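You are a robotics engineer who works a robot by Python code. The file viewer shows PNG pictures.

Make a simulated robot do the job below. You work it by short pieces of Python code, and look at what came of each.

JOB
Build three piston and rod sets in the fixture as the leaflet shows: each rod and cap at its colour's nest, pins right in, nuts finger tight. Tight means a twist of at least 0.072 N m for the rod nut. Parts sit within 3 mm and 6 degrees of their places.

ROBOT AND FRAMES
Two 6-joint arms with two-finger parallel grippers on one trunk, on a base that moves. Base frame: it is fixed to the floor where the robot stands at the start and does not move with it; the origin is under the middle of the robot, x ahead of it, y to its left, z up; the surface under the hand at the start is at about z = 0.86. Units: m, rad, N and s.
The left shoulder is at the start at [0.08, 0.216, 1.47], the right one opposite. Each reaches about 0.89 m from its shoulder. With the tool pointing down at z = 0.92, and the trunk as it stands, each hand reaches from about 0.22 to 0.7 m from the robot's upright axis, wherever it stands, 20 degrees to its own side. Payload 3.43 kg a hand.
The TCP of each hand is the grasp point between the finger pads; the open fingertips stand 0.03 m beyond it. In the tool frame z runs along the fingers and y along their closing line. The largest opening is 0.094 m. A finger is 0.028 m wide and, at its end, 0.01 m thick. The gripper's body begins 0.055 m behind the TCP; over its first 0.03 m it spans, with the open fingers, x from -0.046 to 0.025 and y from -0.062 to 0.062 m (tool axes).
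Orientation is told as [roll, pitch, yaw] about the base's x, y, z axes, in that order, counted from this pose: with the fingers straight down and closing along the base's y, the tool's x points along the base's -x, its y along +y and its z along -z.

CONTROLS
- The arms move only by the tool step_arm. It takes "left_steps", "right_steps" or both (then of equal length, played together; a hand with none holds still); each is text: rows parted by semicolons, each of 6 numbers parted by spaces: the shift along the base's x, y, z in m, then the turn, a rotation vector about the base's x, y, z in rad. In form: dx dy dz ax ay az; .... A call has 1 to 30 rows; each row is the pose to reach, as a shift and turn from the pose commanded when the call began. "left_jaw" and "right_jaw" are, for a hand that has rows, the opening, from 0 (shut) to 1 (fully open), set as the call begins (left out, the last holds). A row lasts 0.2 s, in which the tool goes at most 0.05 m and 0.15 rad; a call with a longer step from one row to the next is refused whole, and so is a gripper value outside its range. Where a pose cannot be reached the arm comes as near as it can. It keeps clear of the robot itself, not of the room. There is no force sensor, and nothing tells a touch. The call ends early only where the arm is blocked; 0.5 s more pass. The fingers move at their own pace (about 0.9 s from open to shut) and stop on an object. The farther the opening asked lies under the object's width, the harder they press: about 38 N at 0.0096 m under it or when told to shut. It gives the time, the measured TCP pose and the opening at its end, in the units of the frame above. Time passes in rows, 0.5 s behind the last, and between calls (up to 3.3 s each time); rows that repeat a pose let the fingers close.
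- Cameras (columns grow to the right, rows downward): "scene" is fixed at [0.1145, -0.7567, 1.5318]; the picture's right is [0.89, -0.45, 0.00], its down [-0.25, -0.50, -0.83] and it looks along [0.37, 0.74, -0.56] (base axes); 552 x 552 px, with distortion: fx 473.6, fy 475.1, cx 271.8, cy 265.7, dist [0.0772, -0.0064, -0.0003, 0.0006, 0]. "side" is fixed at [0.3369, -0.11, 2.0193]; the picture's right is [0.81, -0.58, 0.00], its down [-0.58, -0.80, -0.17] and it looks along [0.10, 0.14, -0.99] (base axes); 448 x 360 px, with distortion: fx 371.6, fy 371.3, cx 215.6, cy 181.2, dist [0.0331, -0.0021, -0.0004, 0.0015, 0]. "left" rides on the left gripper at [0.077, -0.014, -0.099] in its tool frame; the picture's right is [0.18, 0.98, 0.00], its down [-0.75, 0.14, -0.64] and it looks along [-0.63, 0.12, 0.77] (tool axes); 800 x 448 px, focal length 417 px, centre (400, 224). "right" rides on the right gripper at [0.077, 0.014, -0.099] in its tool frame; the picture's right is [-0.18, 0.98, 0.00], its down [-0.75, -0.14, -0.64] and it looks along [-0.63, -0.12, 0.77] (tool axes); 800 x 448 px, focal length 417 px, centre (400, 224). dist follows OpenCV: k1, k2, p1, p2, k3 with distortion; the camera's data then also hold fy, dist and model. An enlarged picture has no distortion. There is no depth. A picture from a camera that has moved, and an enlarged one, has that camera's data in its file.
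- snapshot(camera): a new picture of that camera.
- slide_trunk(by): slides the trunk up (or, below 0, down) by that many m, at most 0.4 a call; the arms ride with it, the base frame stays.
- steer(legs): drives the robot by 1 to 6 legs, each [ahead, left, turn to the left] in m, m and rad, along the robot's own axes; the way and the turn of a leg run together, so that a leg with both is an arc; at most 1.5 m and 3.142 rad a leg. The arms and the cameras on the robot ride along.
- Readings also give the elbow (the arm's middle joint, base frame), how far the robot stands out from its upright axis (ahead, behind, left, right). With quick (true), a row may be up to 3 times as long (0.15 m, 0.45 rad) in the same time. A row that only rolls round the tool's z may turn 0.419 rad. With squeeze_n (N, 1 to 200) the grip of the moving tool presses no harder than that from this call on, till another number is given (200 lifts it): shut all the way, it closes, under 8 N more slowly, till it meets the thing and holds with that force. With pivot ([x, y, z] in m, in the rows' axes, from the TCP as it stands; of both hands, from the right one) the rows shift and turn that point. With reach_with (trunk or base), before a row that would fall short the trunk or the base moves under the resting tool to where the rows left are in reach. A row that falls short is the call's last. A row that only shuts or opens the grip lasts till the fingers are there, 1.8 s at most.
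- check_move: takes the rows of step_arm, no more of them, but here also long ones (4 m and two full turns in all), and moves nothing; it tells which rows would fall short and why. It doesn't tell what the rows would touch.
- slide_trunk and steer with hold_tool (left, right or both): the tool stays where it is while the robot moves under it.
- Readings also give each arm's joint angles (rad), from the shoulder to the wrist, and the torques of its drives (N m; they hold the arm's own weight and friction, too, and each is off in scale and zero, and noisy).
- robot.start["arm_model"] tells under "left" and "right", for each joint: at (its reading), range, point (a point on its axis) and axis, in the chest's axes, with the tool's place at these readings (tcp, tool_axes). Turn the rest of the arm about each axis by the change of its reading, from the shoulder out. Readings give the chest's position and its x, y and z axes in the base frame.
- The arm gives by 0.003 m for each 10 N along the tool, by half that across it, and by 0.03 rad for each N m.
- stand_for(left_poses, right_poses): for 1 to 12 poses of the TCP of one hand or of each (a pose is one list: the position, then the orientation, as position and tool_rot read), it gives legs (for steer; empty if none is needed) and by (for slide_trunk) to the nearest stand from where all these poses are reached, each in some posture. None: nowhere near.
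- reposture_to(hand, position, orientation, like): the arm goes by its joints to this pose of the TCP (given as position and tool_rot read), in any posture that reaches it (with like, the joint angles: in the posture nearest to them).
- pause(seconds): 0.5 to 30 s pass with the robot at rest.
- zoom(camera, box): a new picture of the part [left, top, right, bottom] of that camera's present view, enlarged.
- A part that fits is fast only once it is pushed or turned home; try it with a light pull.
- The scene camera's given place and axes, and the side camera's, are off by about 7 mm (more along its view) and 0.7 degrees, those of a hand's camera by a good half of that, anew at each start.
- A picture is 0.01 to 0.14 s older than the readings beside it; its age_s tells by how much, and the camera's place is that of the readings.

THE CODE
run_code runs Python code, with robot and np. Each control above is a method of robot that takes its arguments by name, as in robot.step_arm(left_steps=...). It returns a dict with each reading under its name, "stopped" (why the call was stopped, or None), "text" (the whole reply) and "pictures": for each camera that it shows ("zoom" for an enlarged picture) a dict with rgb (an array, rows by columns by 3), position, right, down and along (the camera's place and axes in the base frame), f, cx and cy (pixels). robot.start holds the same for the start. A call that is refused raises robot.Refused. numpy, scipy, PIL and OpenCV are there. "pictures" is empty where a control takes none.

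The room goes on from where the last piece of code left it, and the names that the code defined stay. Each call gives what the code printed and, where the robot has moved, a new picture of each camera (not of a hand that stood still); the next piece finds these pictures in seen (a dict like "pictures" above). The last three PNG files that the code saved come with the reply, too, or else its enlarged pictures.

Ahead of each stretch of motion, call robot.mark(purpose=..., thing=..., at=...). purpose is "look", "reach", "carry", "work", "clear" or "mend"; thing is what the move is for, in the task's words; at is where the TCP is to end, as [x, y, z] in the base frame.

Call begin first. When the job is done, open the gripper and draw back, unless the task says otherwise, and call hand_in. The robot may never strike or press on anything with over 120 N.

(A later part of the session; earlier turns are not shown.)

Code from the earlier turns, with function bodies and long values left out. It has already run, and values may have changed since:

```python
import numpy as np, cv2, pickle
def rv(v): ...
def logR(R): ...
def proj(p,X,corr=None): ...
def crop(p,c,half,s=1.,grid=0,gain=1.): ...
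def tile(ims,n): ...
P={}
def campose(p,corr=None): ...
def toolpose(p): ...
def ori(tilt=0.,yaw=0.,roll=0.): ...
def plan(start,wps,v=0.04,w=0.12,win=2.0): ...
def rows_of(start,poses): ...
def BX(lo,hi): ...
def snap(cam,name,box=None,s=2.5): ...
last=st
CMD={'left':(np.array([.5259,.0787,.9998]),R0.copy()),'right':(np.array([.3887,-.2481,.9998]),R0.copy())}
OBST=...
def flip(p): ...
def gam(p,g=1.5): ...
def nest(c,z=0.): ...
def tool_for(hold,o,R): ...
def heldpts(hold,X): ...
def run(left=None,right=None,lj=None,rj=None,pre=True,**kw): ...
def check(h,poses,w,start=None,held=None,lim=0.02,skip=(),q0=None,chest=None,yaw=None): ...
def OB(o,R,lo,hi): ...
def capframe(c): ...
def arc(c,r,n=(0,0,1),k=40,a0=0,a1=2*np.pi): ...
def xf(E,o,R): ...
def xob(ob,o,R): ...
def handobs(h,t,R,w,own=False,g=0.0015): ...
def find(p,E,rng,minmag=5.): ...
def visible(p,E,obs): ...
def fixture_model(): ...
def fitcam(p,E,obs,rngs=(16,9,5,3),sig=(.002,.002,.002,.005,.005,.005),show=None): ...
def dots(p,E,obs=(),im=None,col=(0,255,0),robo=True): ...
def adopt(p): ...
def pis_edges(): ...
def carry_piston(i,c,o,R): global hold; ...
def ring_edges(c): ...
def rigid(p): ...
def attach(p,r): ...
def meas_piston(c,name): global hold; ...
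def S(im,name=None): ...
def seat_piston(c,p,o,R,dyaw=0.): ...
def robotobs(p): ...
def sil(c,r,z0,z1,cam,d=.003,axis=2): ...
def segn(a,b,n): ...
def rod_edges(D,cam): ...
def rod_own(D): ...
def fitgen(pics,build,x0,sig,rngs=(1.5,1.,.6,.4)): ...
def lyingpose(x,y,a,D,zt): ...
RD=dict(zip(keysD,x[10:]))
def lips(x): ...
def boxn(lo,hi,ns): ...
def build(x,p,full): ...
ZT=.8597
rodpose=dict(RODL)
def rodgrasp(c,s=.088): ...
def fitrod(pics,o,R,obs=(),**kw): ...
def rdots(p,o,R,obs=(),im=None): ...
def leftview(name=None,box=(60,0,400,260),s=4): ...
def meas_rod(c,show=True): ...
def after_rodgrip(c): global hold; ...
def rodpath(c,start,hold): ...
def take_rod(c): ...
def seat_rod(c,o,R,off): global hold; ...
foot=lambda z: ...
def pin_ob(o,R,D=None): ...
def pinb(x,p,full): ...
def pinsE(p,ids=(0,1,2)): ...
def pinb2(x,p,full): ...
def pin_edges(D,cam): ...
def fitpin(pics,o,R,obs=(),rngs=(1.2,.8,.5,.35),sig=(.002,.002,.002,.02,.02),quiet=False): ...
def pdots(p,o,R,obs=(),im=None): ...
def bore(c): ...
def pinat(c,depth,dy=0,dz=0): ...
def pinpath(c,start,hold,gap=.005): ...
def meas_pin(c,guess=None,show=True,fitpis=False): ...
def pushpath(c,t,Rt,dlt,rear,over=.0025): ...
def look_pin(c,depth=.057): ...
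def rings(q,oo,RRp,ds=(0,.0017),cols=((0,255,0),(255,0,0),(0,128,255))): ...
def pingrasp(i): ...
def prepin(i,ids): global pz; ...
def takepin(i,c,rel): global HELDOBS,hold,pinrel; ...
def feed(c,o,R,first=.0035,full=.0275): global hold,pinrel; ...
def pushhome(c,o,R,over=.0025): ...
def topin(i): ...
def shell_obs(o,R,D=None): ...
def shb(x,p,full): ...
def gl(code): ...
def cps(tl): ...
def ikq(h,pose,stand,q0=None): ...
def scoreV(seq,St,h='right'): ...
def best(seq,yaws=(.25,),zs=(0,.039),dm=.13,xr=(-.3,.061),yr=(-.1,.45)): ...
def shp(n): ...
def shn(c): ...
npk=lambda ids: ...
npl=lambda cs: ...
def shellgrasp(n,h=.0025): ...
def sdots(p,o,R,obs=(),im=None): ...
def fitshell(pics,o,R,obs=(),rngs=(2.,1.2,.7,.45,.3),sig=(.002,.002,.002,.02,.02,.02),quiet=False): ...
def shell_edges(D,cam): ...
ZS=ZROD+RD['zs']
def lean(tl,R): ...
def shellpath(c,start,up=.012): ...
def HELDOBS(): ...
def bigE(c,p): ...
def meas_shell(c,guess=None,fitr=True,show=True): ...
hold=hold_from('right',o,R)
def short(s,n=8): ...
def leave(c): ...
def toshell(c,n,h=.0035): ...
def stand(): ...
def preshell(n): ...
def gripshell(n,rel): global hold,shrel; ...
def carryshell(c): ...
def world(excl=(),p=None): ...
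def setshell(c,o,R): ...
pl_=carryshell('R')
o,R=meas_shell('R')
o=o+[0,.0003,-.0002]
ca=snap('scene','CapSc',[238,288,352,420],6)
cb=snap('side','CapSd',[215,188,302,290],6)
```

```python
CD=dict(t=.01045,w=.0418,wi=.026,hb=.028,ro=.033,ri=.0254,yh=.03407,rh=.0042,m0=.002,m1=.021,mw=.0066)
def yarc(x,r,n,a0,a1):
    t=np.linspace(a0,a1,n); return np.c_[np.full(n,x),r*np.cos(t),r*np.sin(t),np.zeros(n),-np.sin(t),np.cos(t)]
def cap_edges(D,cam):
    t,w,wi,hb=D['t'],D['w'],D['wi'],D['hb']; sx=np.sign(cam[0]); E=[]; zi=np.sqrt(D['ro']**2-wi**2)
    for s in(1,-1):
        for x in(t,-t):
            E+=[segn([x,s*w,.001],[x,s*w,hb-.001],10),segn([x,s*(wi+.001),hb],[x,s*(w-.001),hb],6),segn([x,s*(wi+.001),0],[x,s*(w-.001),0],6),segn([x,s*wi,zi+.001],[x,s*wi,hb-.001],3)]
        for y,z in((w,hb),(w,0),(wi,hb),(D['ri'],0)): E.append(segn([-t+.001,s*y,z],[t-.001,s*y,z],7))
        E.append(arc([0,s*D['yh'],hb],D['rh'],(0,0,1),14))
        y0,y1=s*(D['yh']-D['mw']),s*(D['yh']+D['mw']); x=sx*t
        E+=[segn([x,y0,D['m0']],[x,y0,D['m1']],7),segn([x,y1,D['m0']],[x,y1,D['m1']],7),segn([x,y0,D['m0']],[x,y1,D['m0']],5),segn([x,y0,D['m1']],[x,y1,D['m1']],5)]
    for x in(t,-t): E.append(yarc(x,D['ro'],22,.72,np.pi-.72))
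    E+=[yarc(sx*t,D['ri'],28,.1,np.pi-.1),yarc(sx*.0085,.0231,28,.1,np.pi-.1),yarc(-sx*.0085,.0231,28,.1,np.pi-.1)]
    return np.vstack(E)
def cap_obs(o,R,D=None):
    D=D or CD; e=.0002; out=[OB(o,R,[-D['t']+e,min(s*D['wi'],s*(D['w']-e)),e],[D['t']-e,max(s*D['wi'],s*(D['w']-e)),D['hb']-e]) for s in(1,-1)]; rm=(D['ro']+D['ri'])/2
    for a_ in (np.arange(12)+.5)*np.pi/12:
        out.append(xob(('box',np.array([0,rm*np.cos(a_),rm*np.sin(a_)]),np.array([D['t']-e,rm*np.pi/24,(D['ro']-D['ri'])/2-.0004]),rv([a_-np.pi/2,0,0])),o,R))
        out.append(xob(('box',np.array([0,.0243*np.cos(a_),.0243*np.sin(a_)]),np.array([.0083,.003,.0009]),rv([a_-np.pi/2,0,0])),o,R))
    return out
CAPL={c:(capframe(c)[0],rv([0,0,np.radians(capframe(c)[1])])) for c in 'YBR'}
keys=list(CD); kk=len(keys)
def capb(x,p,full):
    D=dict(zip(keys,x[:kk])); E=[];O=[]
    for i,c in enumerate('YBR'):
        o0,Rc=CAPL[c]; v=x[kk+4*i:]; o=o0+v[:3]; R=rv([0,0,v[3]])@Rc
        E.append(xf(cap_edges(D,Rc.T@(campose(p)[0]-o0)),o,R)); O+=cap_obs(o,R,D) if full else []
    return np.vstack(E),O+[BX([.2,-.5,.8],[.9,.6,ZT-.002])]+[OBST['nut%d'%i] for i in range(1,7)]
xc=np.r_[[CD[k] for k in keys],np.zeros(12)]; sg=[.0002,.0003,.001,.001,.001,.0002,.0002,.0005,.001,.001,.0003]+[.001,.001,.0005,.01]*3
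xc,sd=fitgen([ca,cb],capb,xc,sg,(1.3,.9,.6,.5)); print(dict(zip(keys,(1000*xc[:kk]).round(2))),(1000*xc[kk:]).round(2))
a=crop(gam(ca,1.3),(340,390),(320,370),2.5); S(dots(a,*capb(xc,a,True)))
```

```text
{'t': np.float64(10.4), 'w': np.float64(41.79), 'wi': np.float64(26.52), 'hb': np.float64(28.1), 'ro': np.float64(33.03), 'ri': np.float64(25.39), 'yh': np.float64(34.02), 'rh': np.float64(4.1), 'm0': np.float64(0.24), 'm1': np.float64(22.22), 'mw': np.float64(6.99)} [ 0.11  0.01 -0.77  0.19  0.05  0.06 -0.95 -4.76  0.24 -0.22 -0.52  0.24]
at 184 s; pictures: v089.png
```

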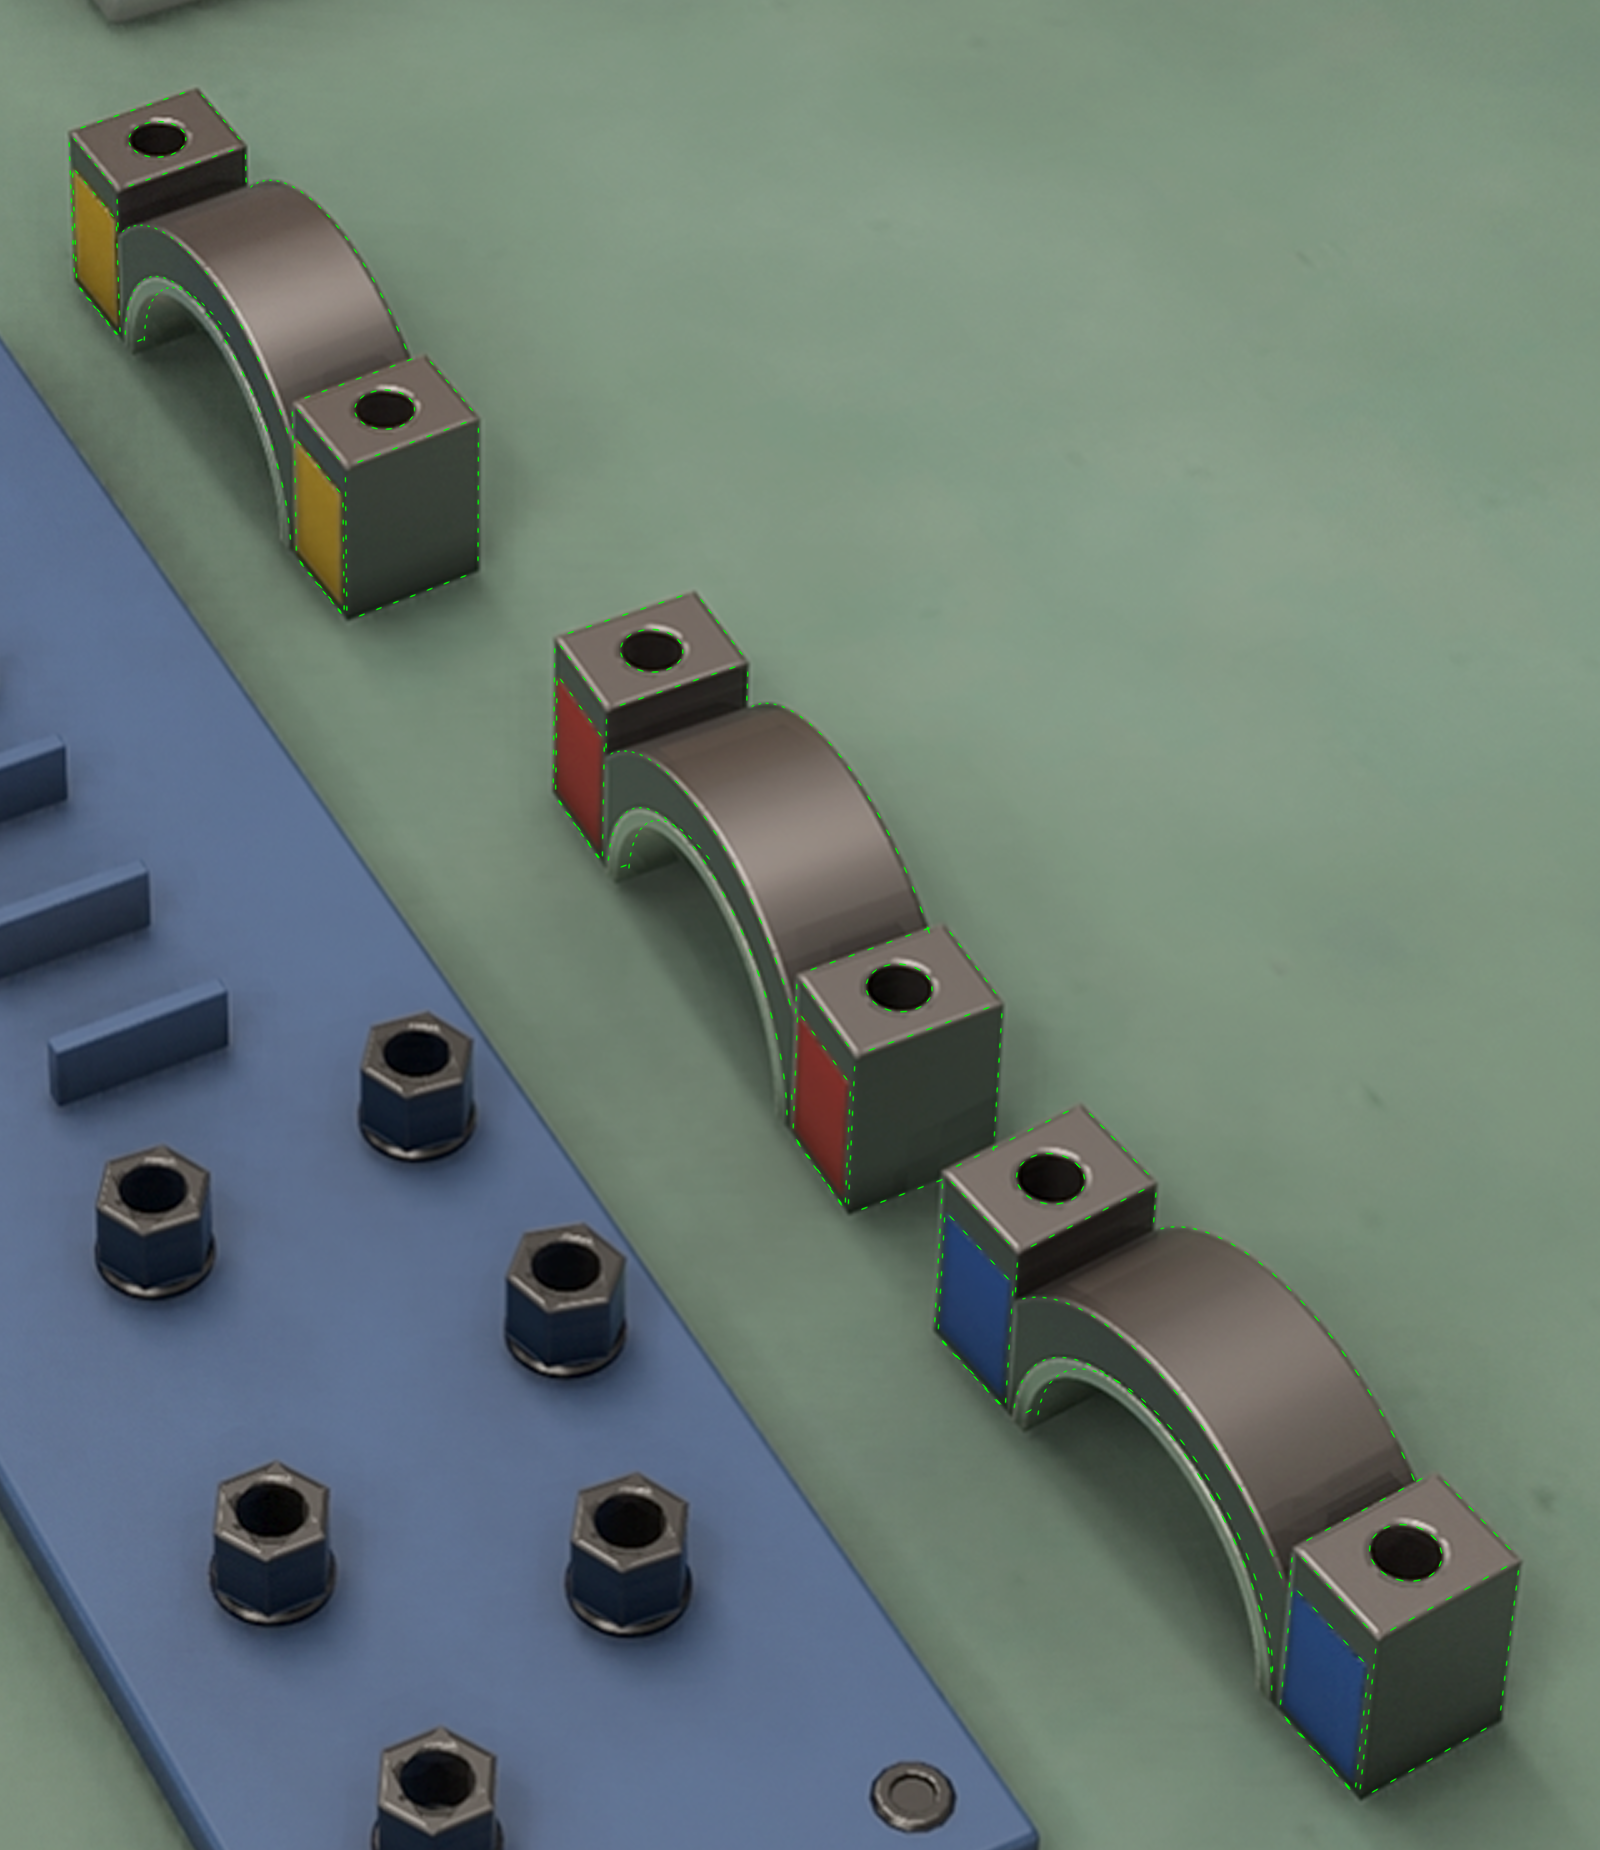

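```python
CD.update(zip(keys,xc[:kk])); CD.update(m0=.0015,mw=.0068,t=.01045)
for i,c in enumerate('YBR'):
    o0,Rc=CAPL[c]; v=xc[kk+4*i:]; CAPL[c]=(o0+[v[0],v[1],-.0005],rv([0,0,v[3]])@Rc)
def cap_edges(D,cam):
    t,w,wi,hb=D['t'],D['w'],D['wi'],D['hb']; sx=np.sign(cam[0]); E=[]; zi=np.sqrt(D['ro']**2-wi**2)
    for s in(1,-1):
        for x in(t,-t):
            E+=[segn([x,s*w,.001],[x,s*w,hb-.001],10),segn([x,s*(wi+.001),hb],[x,s*(w-.001),hb],6),segn([x,s*(wi+.001),0],[x,s*(w-.001),0],6),segn([x,s*wi,zi+.001],[x,s*wi,hb-.001],3)]
        for y,z in((w,hb),(w,0),(wi,hb),(.0231,0)): E.append(segn([-t+.001,s*y,z],[t-.001,s*y,z],7))
        E.append(arc([0,s*D['yh'],hb],D['rh'],(0,0,1),14))
        y0,y1=s*(D['yh']-D['mw']),s*(D['yh']+D['mw']); x=sx*t
        E+=[segn([x,y0,D['m0']],[x,y0,D['m1']],7),segn([x,y1,D['m0']],[x,y1,D['m1']],7),segn([x,y0,D['m0']],[x,y1,D['m0']],5),segn([x,y0,D['m1']],[x,y1,D['m1']],5)]
    for x in(t,-t): E.append(yarc(x,D['ro'],22,.72,np.pi-.72))
    E+=[yarc(sx*t,D['ri'],28,.1,np.pi-.1),yarc(-sx*.0100,.0231,28,.1,np.pi-.1)]
    return np.vstack(E)
CAPREL=np.array([-.0082,0,.0365]); TC=20
def capgrasp(c): o,R=CAPL[c]; return o+R@CAPREL,R@ori(TC)
for c in 'YBR':
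    OBST['cap'+c]=OB(*CAPL[c],[-.0105,-.0418,0],[.0105,.0418,.028]); OBST['capA'+c]=OB(*CAPL[c],[-.0105,-.018,0],[.0105,.018,.033])
g=capgrasp('Y'); t,Rt=CMD['right']; Rv=ori(0,-90); z=ZS+.0235
wp=[([t[0],t[1],z],Rv,.008),([t[0]-.03,t[1],z+.001],lean(3,Rv),.02),([t[0]-.085,t[1]-.004,z],lean(10,Rv),.035),([.425,.27,1.04],lean(18,ori(0,-62))),([.425,.06,.985],lean(20,ori(0,-15))),(g[0]+[-.006,.004,.04],g[1],.03),(g[0]+[-.003,0,.02],g[1],.015),(*g,.012)]
pl_=plan(CMD['right'],wp,v=.045); check('right',pl_,.093,lim=.012); print(np.round([scoreV([q],stand())[0][0] for q in pl_],2)); print(robot.check_move(right_steps=rows_of(CMD['right'],pl_))['text'])
```

```text
25 rows; ik err 0.0000 margin 0.26 maxdq 0.22 q [ 0.34 -0.09  0.    1.61  0.05 -1.17 -0.15] | finger-table 3.0@25, finger-sR11 3.3@6, finger-capY 3.7@23, finger-rodBR7 4.3@6, finger-barR 4.8@1, finger-sR10 7.0@6, finger-rodBR12 10.0@6, finger-sR0 10.0@5, finger-sR1 10.4@5, finger-studRR 11.0@6, finger-sR9 11.1@6, finger-postR 11.5@1
[0.03 0.05 0.1  0.18 0.26 0.25 0.24 0.24 0.26 0.29 0.31 0.34 0.37 0.4  0.44 0.48 0.52 0.57 0.57 0.56 0.54 0.52 0.5  0.48 0.48]
every row is in reach
at 184 s; pictures: scene, side
```

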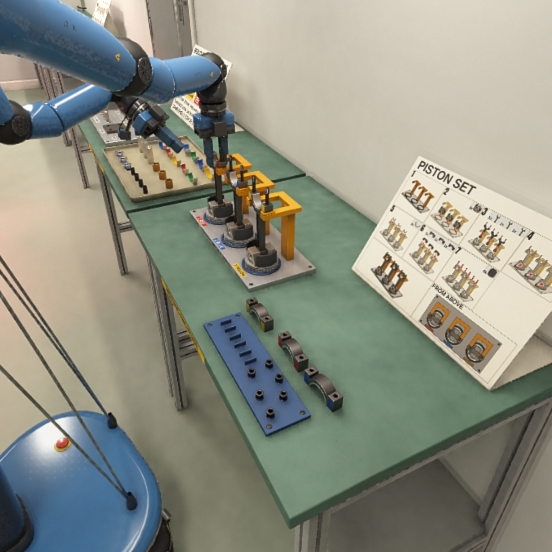

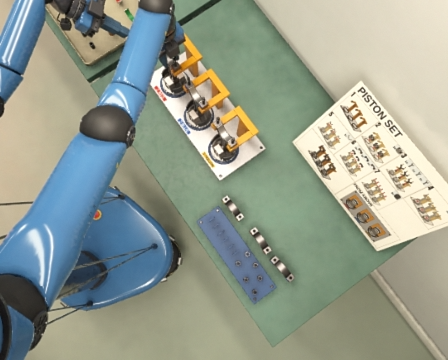

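```python
z=ZS+.026
def capend(g): return [(g[0]+[-.008,.002,.055],g[1],.03),(g[0]+[-.004,0,.03],g[1],.016),(*g,.012)]
wp=[([t[0]-.002,t[1],z],Rv,.008),([t[0]-.03,t[1],z+.004],lean(3,Rv),.02),([t[0]-.07,t[1],z+.004],lean(7,Rv),.03),([t[0]-.10,t[1]-.006,z+.002],lean(11,Rv),.035),([.42,.27,1.04],lean(18,ori(0,-62))),([.425,.07,.99],lean(20,ori(0,-15)))]+capend(g)
pl_=plan(CMD['right'],wp,v=.045); check('right',pl_,.093,lim=.012)
robot.mark(purpose='reach',thing='yellow cap',at=g[0].tolist())
run(right=pl_,rj=.99,squeeze_n=200)
def fitcap(pics,o,R,obs=(),rngs=(2.,1.2,.7,.45,.3),sig=(.002,.002,.002,.02,.02,.02),quiet=False):
    E0={id(p):cap_edges(CD,R.T@(campose(p)[0]-o)) for p in pics}
    pose=lambda x:(o+x[:3],rv(x[3:])@R)
    x,sd=fitgen(pics,lambda x,p,full:(xf(E0[id(p)],*pose(x)),list(obs)+cap_obs(*pose(x)) if full else []),np.zeros(6),sig,rngs)
    if not quiet: print('cap shift',(1000*x).round(2),'sd',(1000*sd).round(2))
    return pose(x)
def capE(p,o,R): return xf(cap_edges(CD,R.T@(campose(p)[0]-o)),o,R)
def cdots(p,o,R,obs=(),im=None): return dots(p,capE(p,o,R),list(obs)+cap_obs(o,R),im=im)
def precap(c):
    pr=snap('right','Rc',[180,0,660,300],4); tt,RR=toolpose(pr)
    o,R=fitcap([pr],*CAPL[c],sig=(.002,.002,.002,.005,.005,.01),rngs=(3,2,1.2,.7,.4)); print('cap - tcp',(1000*CAPL[c][1].T@(o-tt)).round(1),'turn',np.degrees(logR(R@ori(TC)@RR.T)).round(2))
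    S(cdots(flip(gam(pr,1.3)),o,R)); return (RR.T@(o-tt),RR.T@R)
caprel=precap('Y')
```

```text
27 rows; ik err 0.0000 margin 0.24 maxdq 0.20 q [ 0.34 -0.09  0.    1.61  0.05 -1.17 -0.15] | finger-table 3.0@27, finger-capY 4.5@25, finger-barR 4.8@1, finger-sR0 9.7@5, finger-sR11 9.9@6, finger-rodBR7 10.9@6, finger-postR 11.5@1
right t 189.6 cmd [ 0.436  -0.0487  0.8957] err mm [-0.1 -2.1  0.9] mrad [ 0.2 -4.9  2.5] w 0.0936 q [ 0.35 -0.1   0.    1.62  0.06 -1.17 -0.16] tq [-0.02  6.7  -0.06  6.02 -0.01  0.5   0.1 ]
cap shift [-0.67 -0.33 -0.56  0.57  3.53 -1.35] sd [0.19 0.06 0.1  2.79 4.24 3.52]
cap - tcp [  8.6   0.9 -37.8] turn [ 0.06  0.52 -0.24]
at 190 s; pictures: scene, right, side, v090.png
```

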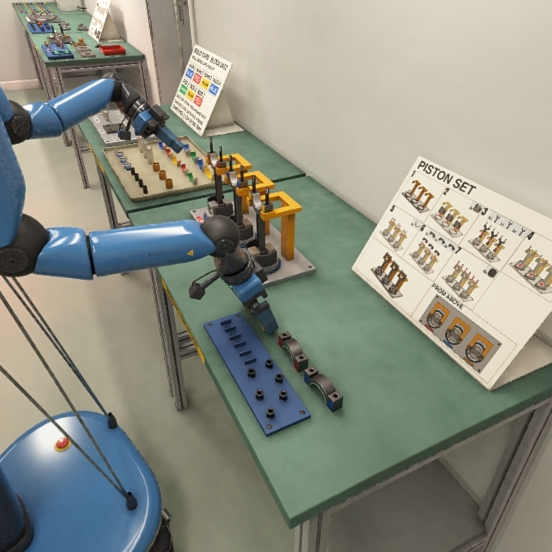

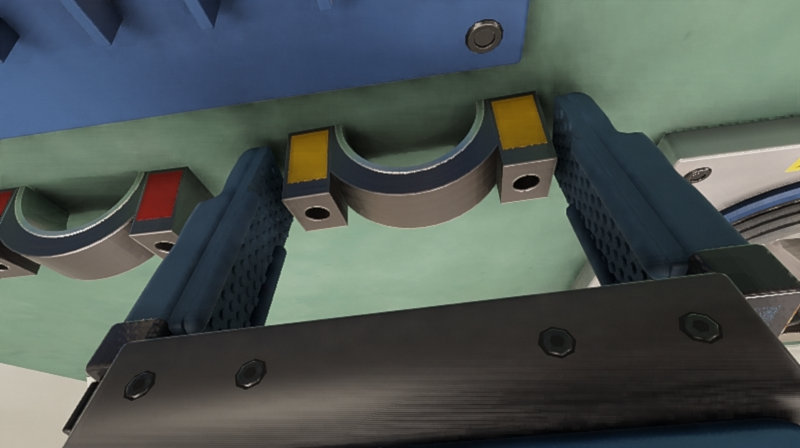

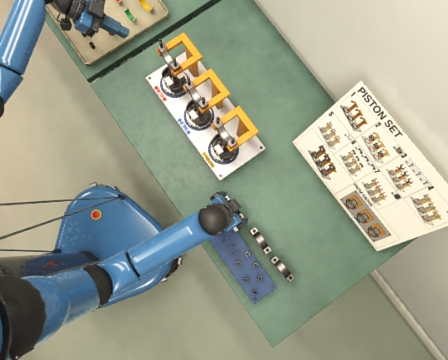

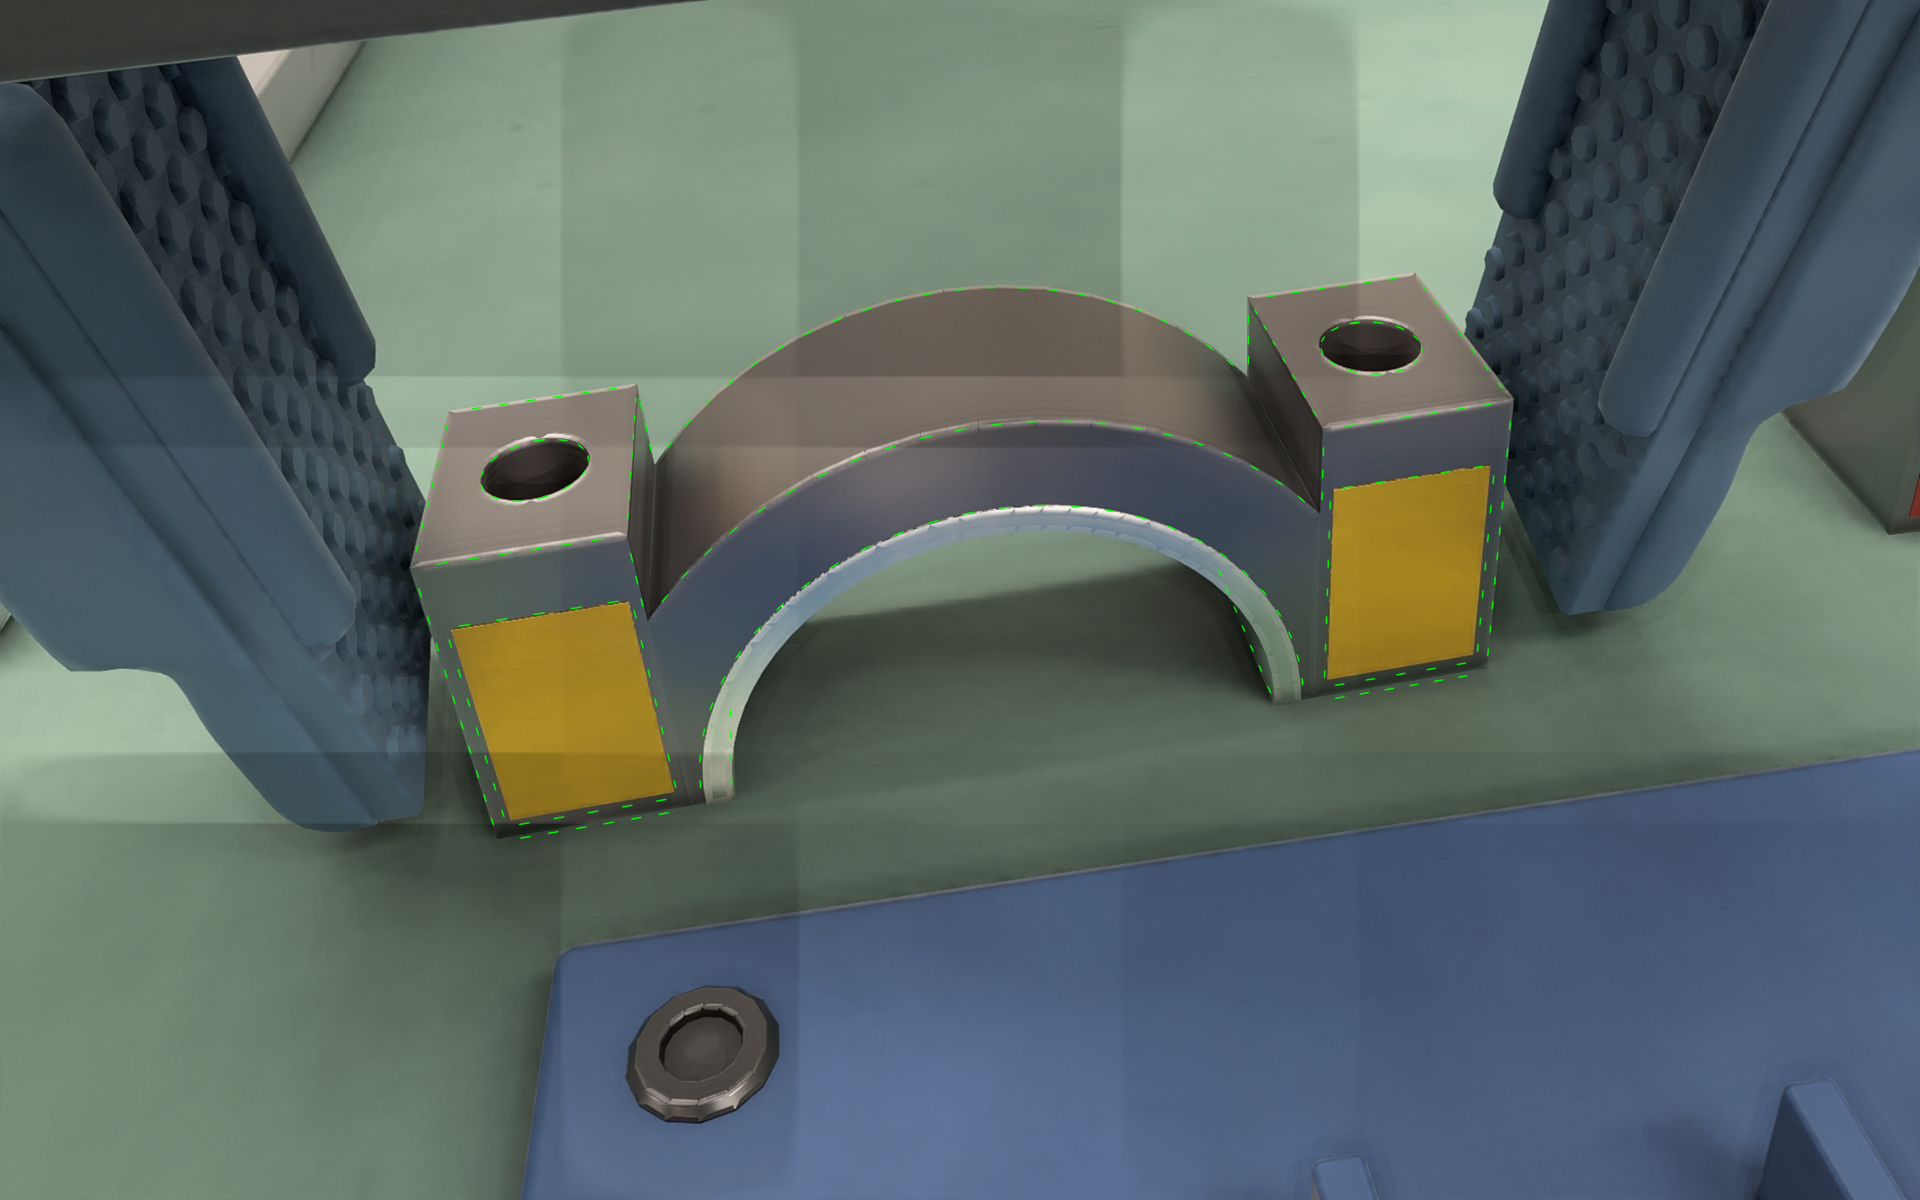

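```python
CD['z0']=.0008; CD.update(m0=.0022,mw=.0065)
def cap_edges(D,cam):
    t,w,wi,hb,z0=D['t'],D['w'],D['wi'],D['hb'],D['z0']; sx=np.sign(cam[0]); E=[]; zi=np.sqrt(D['ro']**2-wi**2)
    for s in(1,-1):
        for x in(t,-t):
            E+=[segn([x,s*w,.002],[x,s*w,hb-.001],10),segn([x,s*(wi+.001),hb],[x,s*(w-.001),hb],6),segn([x,s*(wi+.001),z0],[x,s*(w-.001),z0],6),segn([x,s*wi,zi+.001],[x,s*wi,hb-.001],3)]
        for y,z in((w,hb),(w,z0),(wi,hb),(.0231,z0)): E.append(segn([-t+.001,s*y,z],[t-.001,s*y,z],7))
        E.append(arc([0,s*D['yh'],hb],D['rh'],(0,0,1),14))
        y0,y1=s*(D['yh']-D['mw']),s*(D['yh']+D['mw']); x=sx*t
        E+=[segn([x,y0,D['m0']],[x,y0,D['m1']],7),segn([x,y1,D['m0']],[x,y1,D['m1']],7),segn([x,y0,D['m0']],[x,y1,D['m0']],5),segn([x,y0,D['m1']],[x,y1,D['m1']],5)]
    for x in(t,-t): E.append(yarc(x,D['ro'],22,.72,np.pi-.72))
    E+=[yarc(sx*t,D['ri'],28,.1,np.pi-.1),yarc(sx*.0102,.0231,28,.1,np.pi-.1),yarc(-sx*.0102,.0231,28,.1,np.pi-.1)]
    return np.vstack(E)
pr=P['Rc']; tt,RR=toolpose(pr); oY,RY=tt+RR@caprel[0],RR@caprel[1]; keys=list(CD); kk=len(keys)
def capb2(x,p,full):
    D=dict(zip(keys,x[:kk]))
    if p is pr:
        o=oY+x[kk:kk+3]; R=rv(x[kk+3:kk+6])@RY; return xf(cap_edges(D,RY.T@(campose(p)[0]-oY)),o,R),(cap_obs(o,R,D) if full else [])
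    return capb(np.r_[x[:kk],x[kk+6:]],p,full)
xc=np.r_[[CD[k] for k in keys],np.zeros(18)]; sg=[.0001,.0001,.0005,.0005,.0003,.0001,.0001,.0003,.001,.001,.0003,.001]+[.001]*3+[.005]*3+[.001,.001,.0005,.01]*3
xc,sd=fitgen([pr,ca,cb],capb2,xc,sg,(.7,.5,.4,.3)); print({k:round(1000*float(v),2) for k,v in zip(keys,xc[:kk])},(1000*xc[kk:]).round(2))
S(flip(dict(pr,rgb=dots(gam(pr,1.3),*capb2(xc,pr,True))))['rgb'])
```

```text
{'t': 10.35, 'w': 42.0, 'wi': 26.51, 'hb': 28.59, 'ro': 33.4, 'ri': 25.55, 'yh': 34.04, 'rh': 4.13, 'm0': 2.43, 'm1': 22.38, 'mw': 6.52, 'z0': 0.66} [ 0.14 -0.04 -0.53 -1.86  2.91  1.02 -0.43  0.23 -0.07  0.5  -0.01  0.02 -0.91 -1.08 -0.05 -0.04 -0.45 -1.09]
at 190 s; pictures: v091.png
```

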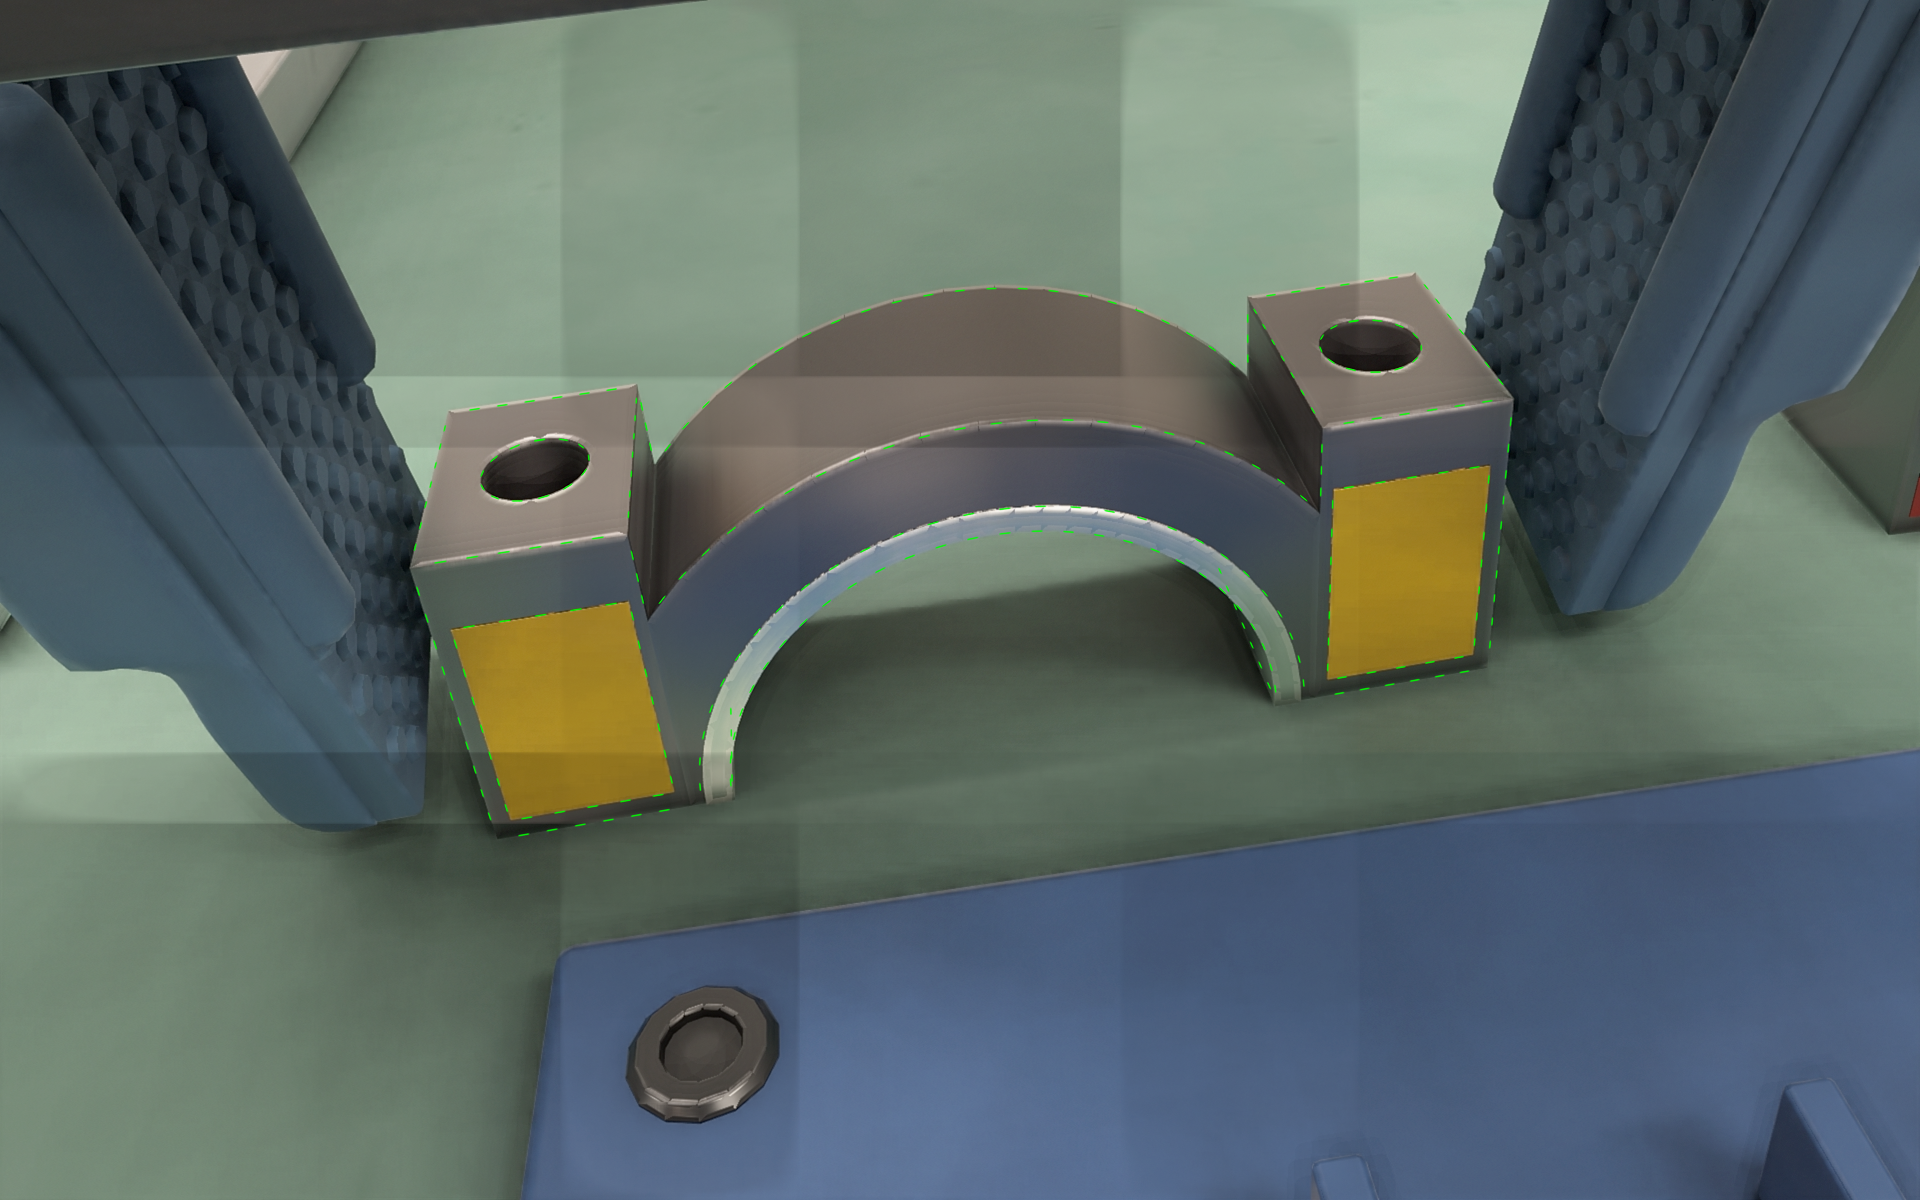

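```python
CD.update(zip(keys,xc[:kk])); caprel=(RR.T@(oY+xc[kk:kk+3]-tt),RR.T@rv(xc[kk+3:kk+6])@RY)
HELDOBS=lambda:[]
pl=snap('left','Lv',[90,60,400,330],6); WE,WO=world(p=pl); fitcam(pl,WE,WO,rngs=(25,14,8,5,3,2))
sc=snap('scene','RodsSc',[195,125,300,235],6)
for c in 'YBR':
    rodpose[c]=fitrod([pl,sc],*rodpose[c],obs=world(['rod'+c])[1],sig=(.0005,.0005,.0002,.002,.004,.005),rngs=(1.2,.7,.4),cen=(0,0,.135)); ro,Rr=rodpose[c]; print(c,(1000*(ro+Rr@[0,0,RD['zs']]-nest(c,ZS))).round(2),np.degrees(logR(Rr)).round(2))
STD=dict(r=.004,zt=.1875,ch=.0012,zth=.1752)
def stud_edges(D,cam,y):
    c=np.array([0,y,0.]); v=(cam-c)*[1,1,0]; v/=np.linalg.norm(v); u=np.cross([0,0,1],v); E=[]; up=cam[2]>D['zt']+.02
    def ring(z,rr,a0,a1,n):
        t=np.linspace(a0,a1,n); return np.c_[c+[0,0,z]+rr*(np.outer(np.cos(t),v)+np.outer(np.sin(t),u)),np.outer(-np.sin(t),v)+np.outer(np.cos(t),u)]
    for s in(1,-1):
        E+=[segn(c+s*D['r']*u+[0,0,.150],c+s*D['r']*u+[0,0,.174],12),segn(c+s*D['r']*u+[0,0,D['zt']-D['ch']],c+s*(D['r']-D['ch'])*u+[0,0,D['zt']],2)]
    E.append(ring(D['zt'],D['r']-D['ch'],0,2*np.pi*11/12,12) if up else ring(D['zt'],D['r']-D['ch'],-1.2,1.2,8))
    E.append(ring(D['zth'],D['r'],-1.1,1.1,7))
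    return np.vstack(E)
def studE(c,p,D=None):
    ro,Rr=rodpose[c]; cam=Rr.T@(campose(p)[0]-ro); return xf(np.vstack([stud_edges(D or STD,cam,s*RD['ys']) for s in(1,-1)]),ro,Rr)
sb=lambda x,p,full:(np.vstack([studE(c,p,dict(zip(STD,x))) for c in 'YBR']),[])
xs_,sd=fitgen([pl,sc],sb,list(STD.values()),[.0003,.002,.0005,.002],(1.5,1,.6,.4)); print((1000*xs_).round(2),(1000*sd).round(2))
f=flip(gam(pl,1.3)); ims=[]
for c,s_ in zip('RBY',(1.2,1.8,2.4)):
    a=crop(f,proj(f,rodpose[c][0]+[0,0,.17]),(int(330/s_),int(250/s_)),s_); ims.append(dots(a,sb(xs_,a,True)[0]))
S(tile(ims,3))
```

```text
fitcam n 1246 med 0.74 true-read [-0.3  1.7 -0.1 -0.4 -0.3 -3. ] true-cmd [ 0.5  1.5 -0.5  0.4 -1.1 -0.5] sd [0.3 0.3 0.1 0.2 0.5 0.5]
rod shift [-0.02 -0.07 -0.2  -1.21 -1.58  1.51] sd [0.03 0.08 0.04 1.17 0.61 1.  ]
Y [-0.05 -0.79  0.11] [-0.11 -0.13 -0.22]
rod shift [ 0.23 -0.33 -0.12  5.64  3.47  1.39] sd [0.04 0.09 0.03 0.98 0.68 1.04]
B [ 0.09 -0.2   0.17] [ 0.27 -0.    0.17]
rod shift [-0.12 -0.01 -0.24 -2.74 -1.77  2.82] sd [0.04 0.07 0.05 1.3  1.08 1.14]
R [ 0.48  0.05 -0.06] [-0.05 -0.12  0.06]
[  3.88 187.28   1.1  175.29] [0.02 0.05 0.11 0.04]
at 190 s; pictures: v092.png
```

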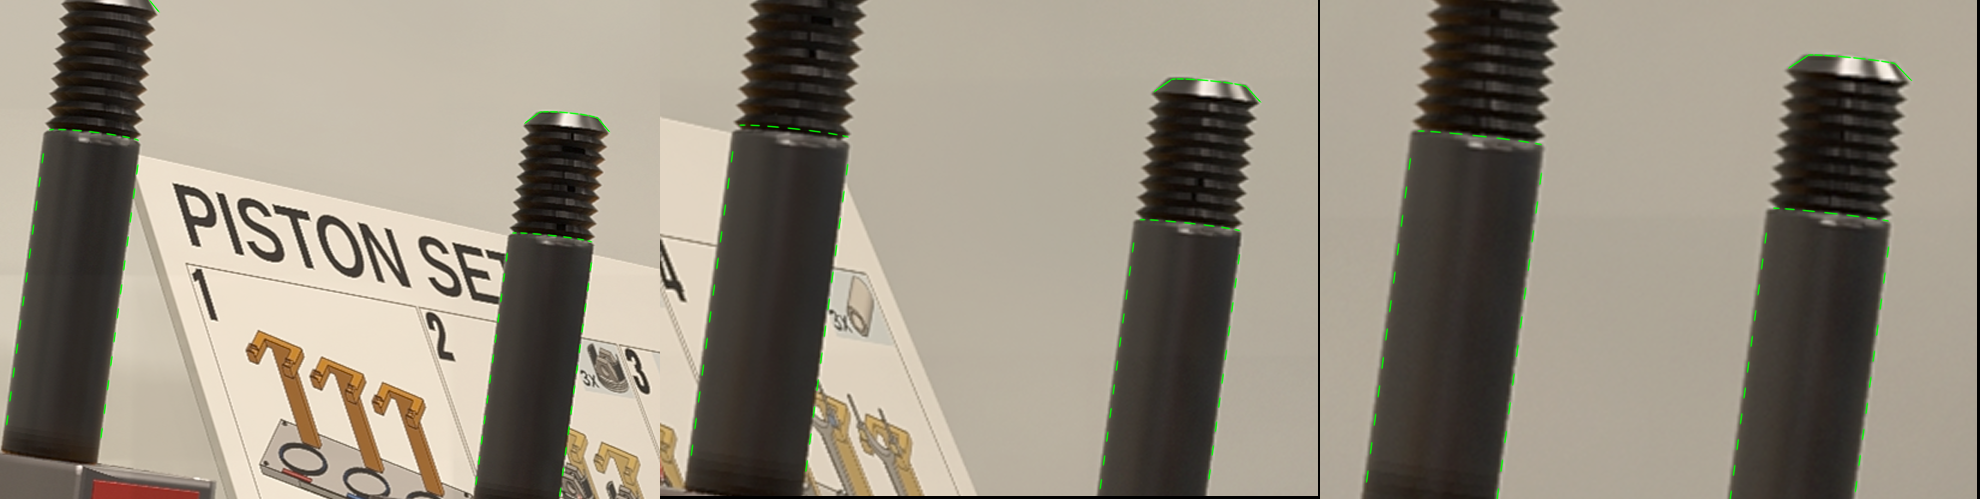

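```python
STD.update(r=.00395,zt=.1873,ch=.00115,zth=.1753); RD.update(rst=.00395,zt=.186)
for c in 'YBR':
    ro,Rr=rodpose[c]
    for s_,n in((1,'L'),(-1,'R')): OBST['stud'+n+c]=('cyl',ro+Rr@[0,s_*.034,.1673],.004,.02,Rr)
cpp=np.array([[x_,s*y_,z_] for x_ in(-.0104,0,.0104) for s in(1,-1) for y_,z_ in((.042,.0006),(.034,.0006),(.0231,.0006),(.042,.014),(.042,.0286),(.02,.012),(.012,.02),(0,.0231),(0,.0334))])
def capat(c,h): ro,Rr=rodpose[c]; return ro+Rr@[0,0,RD['zs']-CD['z0']+h],Rr
HT=STD['zt']-RD['zs']
def gripcap(c):
    global caprel,hold
    t,Rt=CMD['right']; run(right=[(t+Rt@[0,caprel[0][1],0],Rt)],rj=0.)
    print(last['right_width']); assert .08<last['right_width']<.0845
    pr=snap('right','Rc',[180,0,660,300],4); tt,RR=toolpose(pr)
    o,R=fitcap([pr],tt+RR@(caprel[0]*[1,0,1]),RR@caprel[1],sig=(.001,.001,.001,.005,.005,.01),rngs=(1.5,1.,.6,.4,.3)); caprel=(RR.T@(o-tt),RR.T@R); hold=caprel
    print('cap in tool',(1000*caprel[0]).round(1),np.degrees(logR(ori(TC)@caprel[1])).round(2)); S(cv2.resize(cdots(flip(gam(pr,1.3)),o,R),None,fx=.6,fy=.6))
    OBST.pop('cap'+c); OBST.pop('capA'+c)
def carrycap(c):
    t,Rt=CMD['right']; hv=tool_for(hold,*capat(c,HT+.0035)); y=hv[0][1]
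    wp=[(t+[0,0,.04],Rt,.02),([.435,max(t[1]+.05,min(y-.2,t[1]+.15)),1.02],lean(4,hv[1]))]
    if y-t[1]>.3: wp.append(([.445,y-.11,1.11],lean(6,hv[1])))
    wp+=[([.462,y-.035,hv[0][2]],lean(7,hv[1])),(hv[0]+[-.028,-.006,.006],lean(3,hv[1]),.025),(hv[0]+[-.004,0,.004],hv[1],.015),(*hv,.006)]
    pl_=plan(CMD['right'],wp,v=.045); check('right',pl_,.084,held=heldpts(hold,cpp),lim=.015); print(np.round([scoreV([q],stand())[0][0] for q in pl_],2))
    print(robot.check_move(right_steps=rows_of(CMD['right'],pl_))['text'],len(pl_))
    robot.mark(purpose='carry',thing={'Y':'yellow','B':'blue','R':'red'}[c]+' cap',at=tool_for(hold,*capat(c,0))[0].tolist()); return pl_
gripcap('Y'); pl_=carrycap('Y')
```

```text
right t 190.9 cmd [ 0.436  -0.0479  0.8957] err mm [-1.5 -2.4  0. ] mrad [ 0.1 -1.9  1.5] w 0.0842 q [ 0.35 -0.1   0.    1.62  0.05 -1.17 -0.16] tq [ 0.13  7.9   0.    6.68 -0.01  0.69  0.09]
0.0842
cap shift [ 0.91  0.07  1.65 -0.13 -0.2   0.61] sd [0.07 0.03 0.05 1.66 2.04 2.02]
cap in tool [ 3.7  0.  37.8] [-0.03  0.68 -0.15]
14 rows; ik err 0.0000 margin 0.16 maxdq 0.11 q [-0.09  0.3   0.    1.89 -0.13 -1.84  0.29] | held-table 1.4@1, held-studLY 3.4@14, held-studRY 3.4@14, finger-table 4.7@1, finger-studRY 10.7@14, finger-studLY 10.7@14
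[0.49 0.51 0.54 0.58 0.55 0.46 0.37 0.27 0.2  0.16 0.14 0.14 0.14 0.15]
every row is in reach 14
at 191 s; pictures: scene, right, side, v093.png
```

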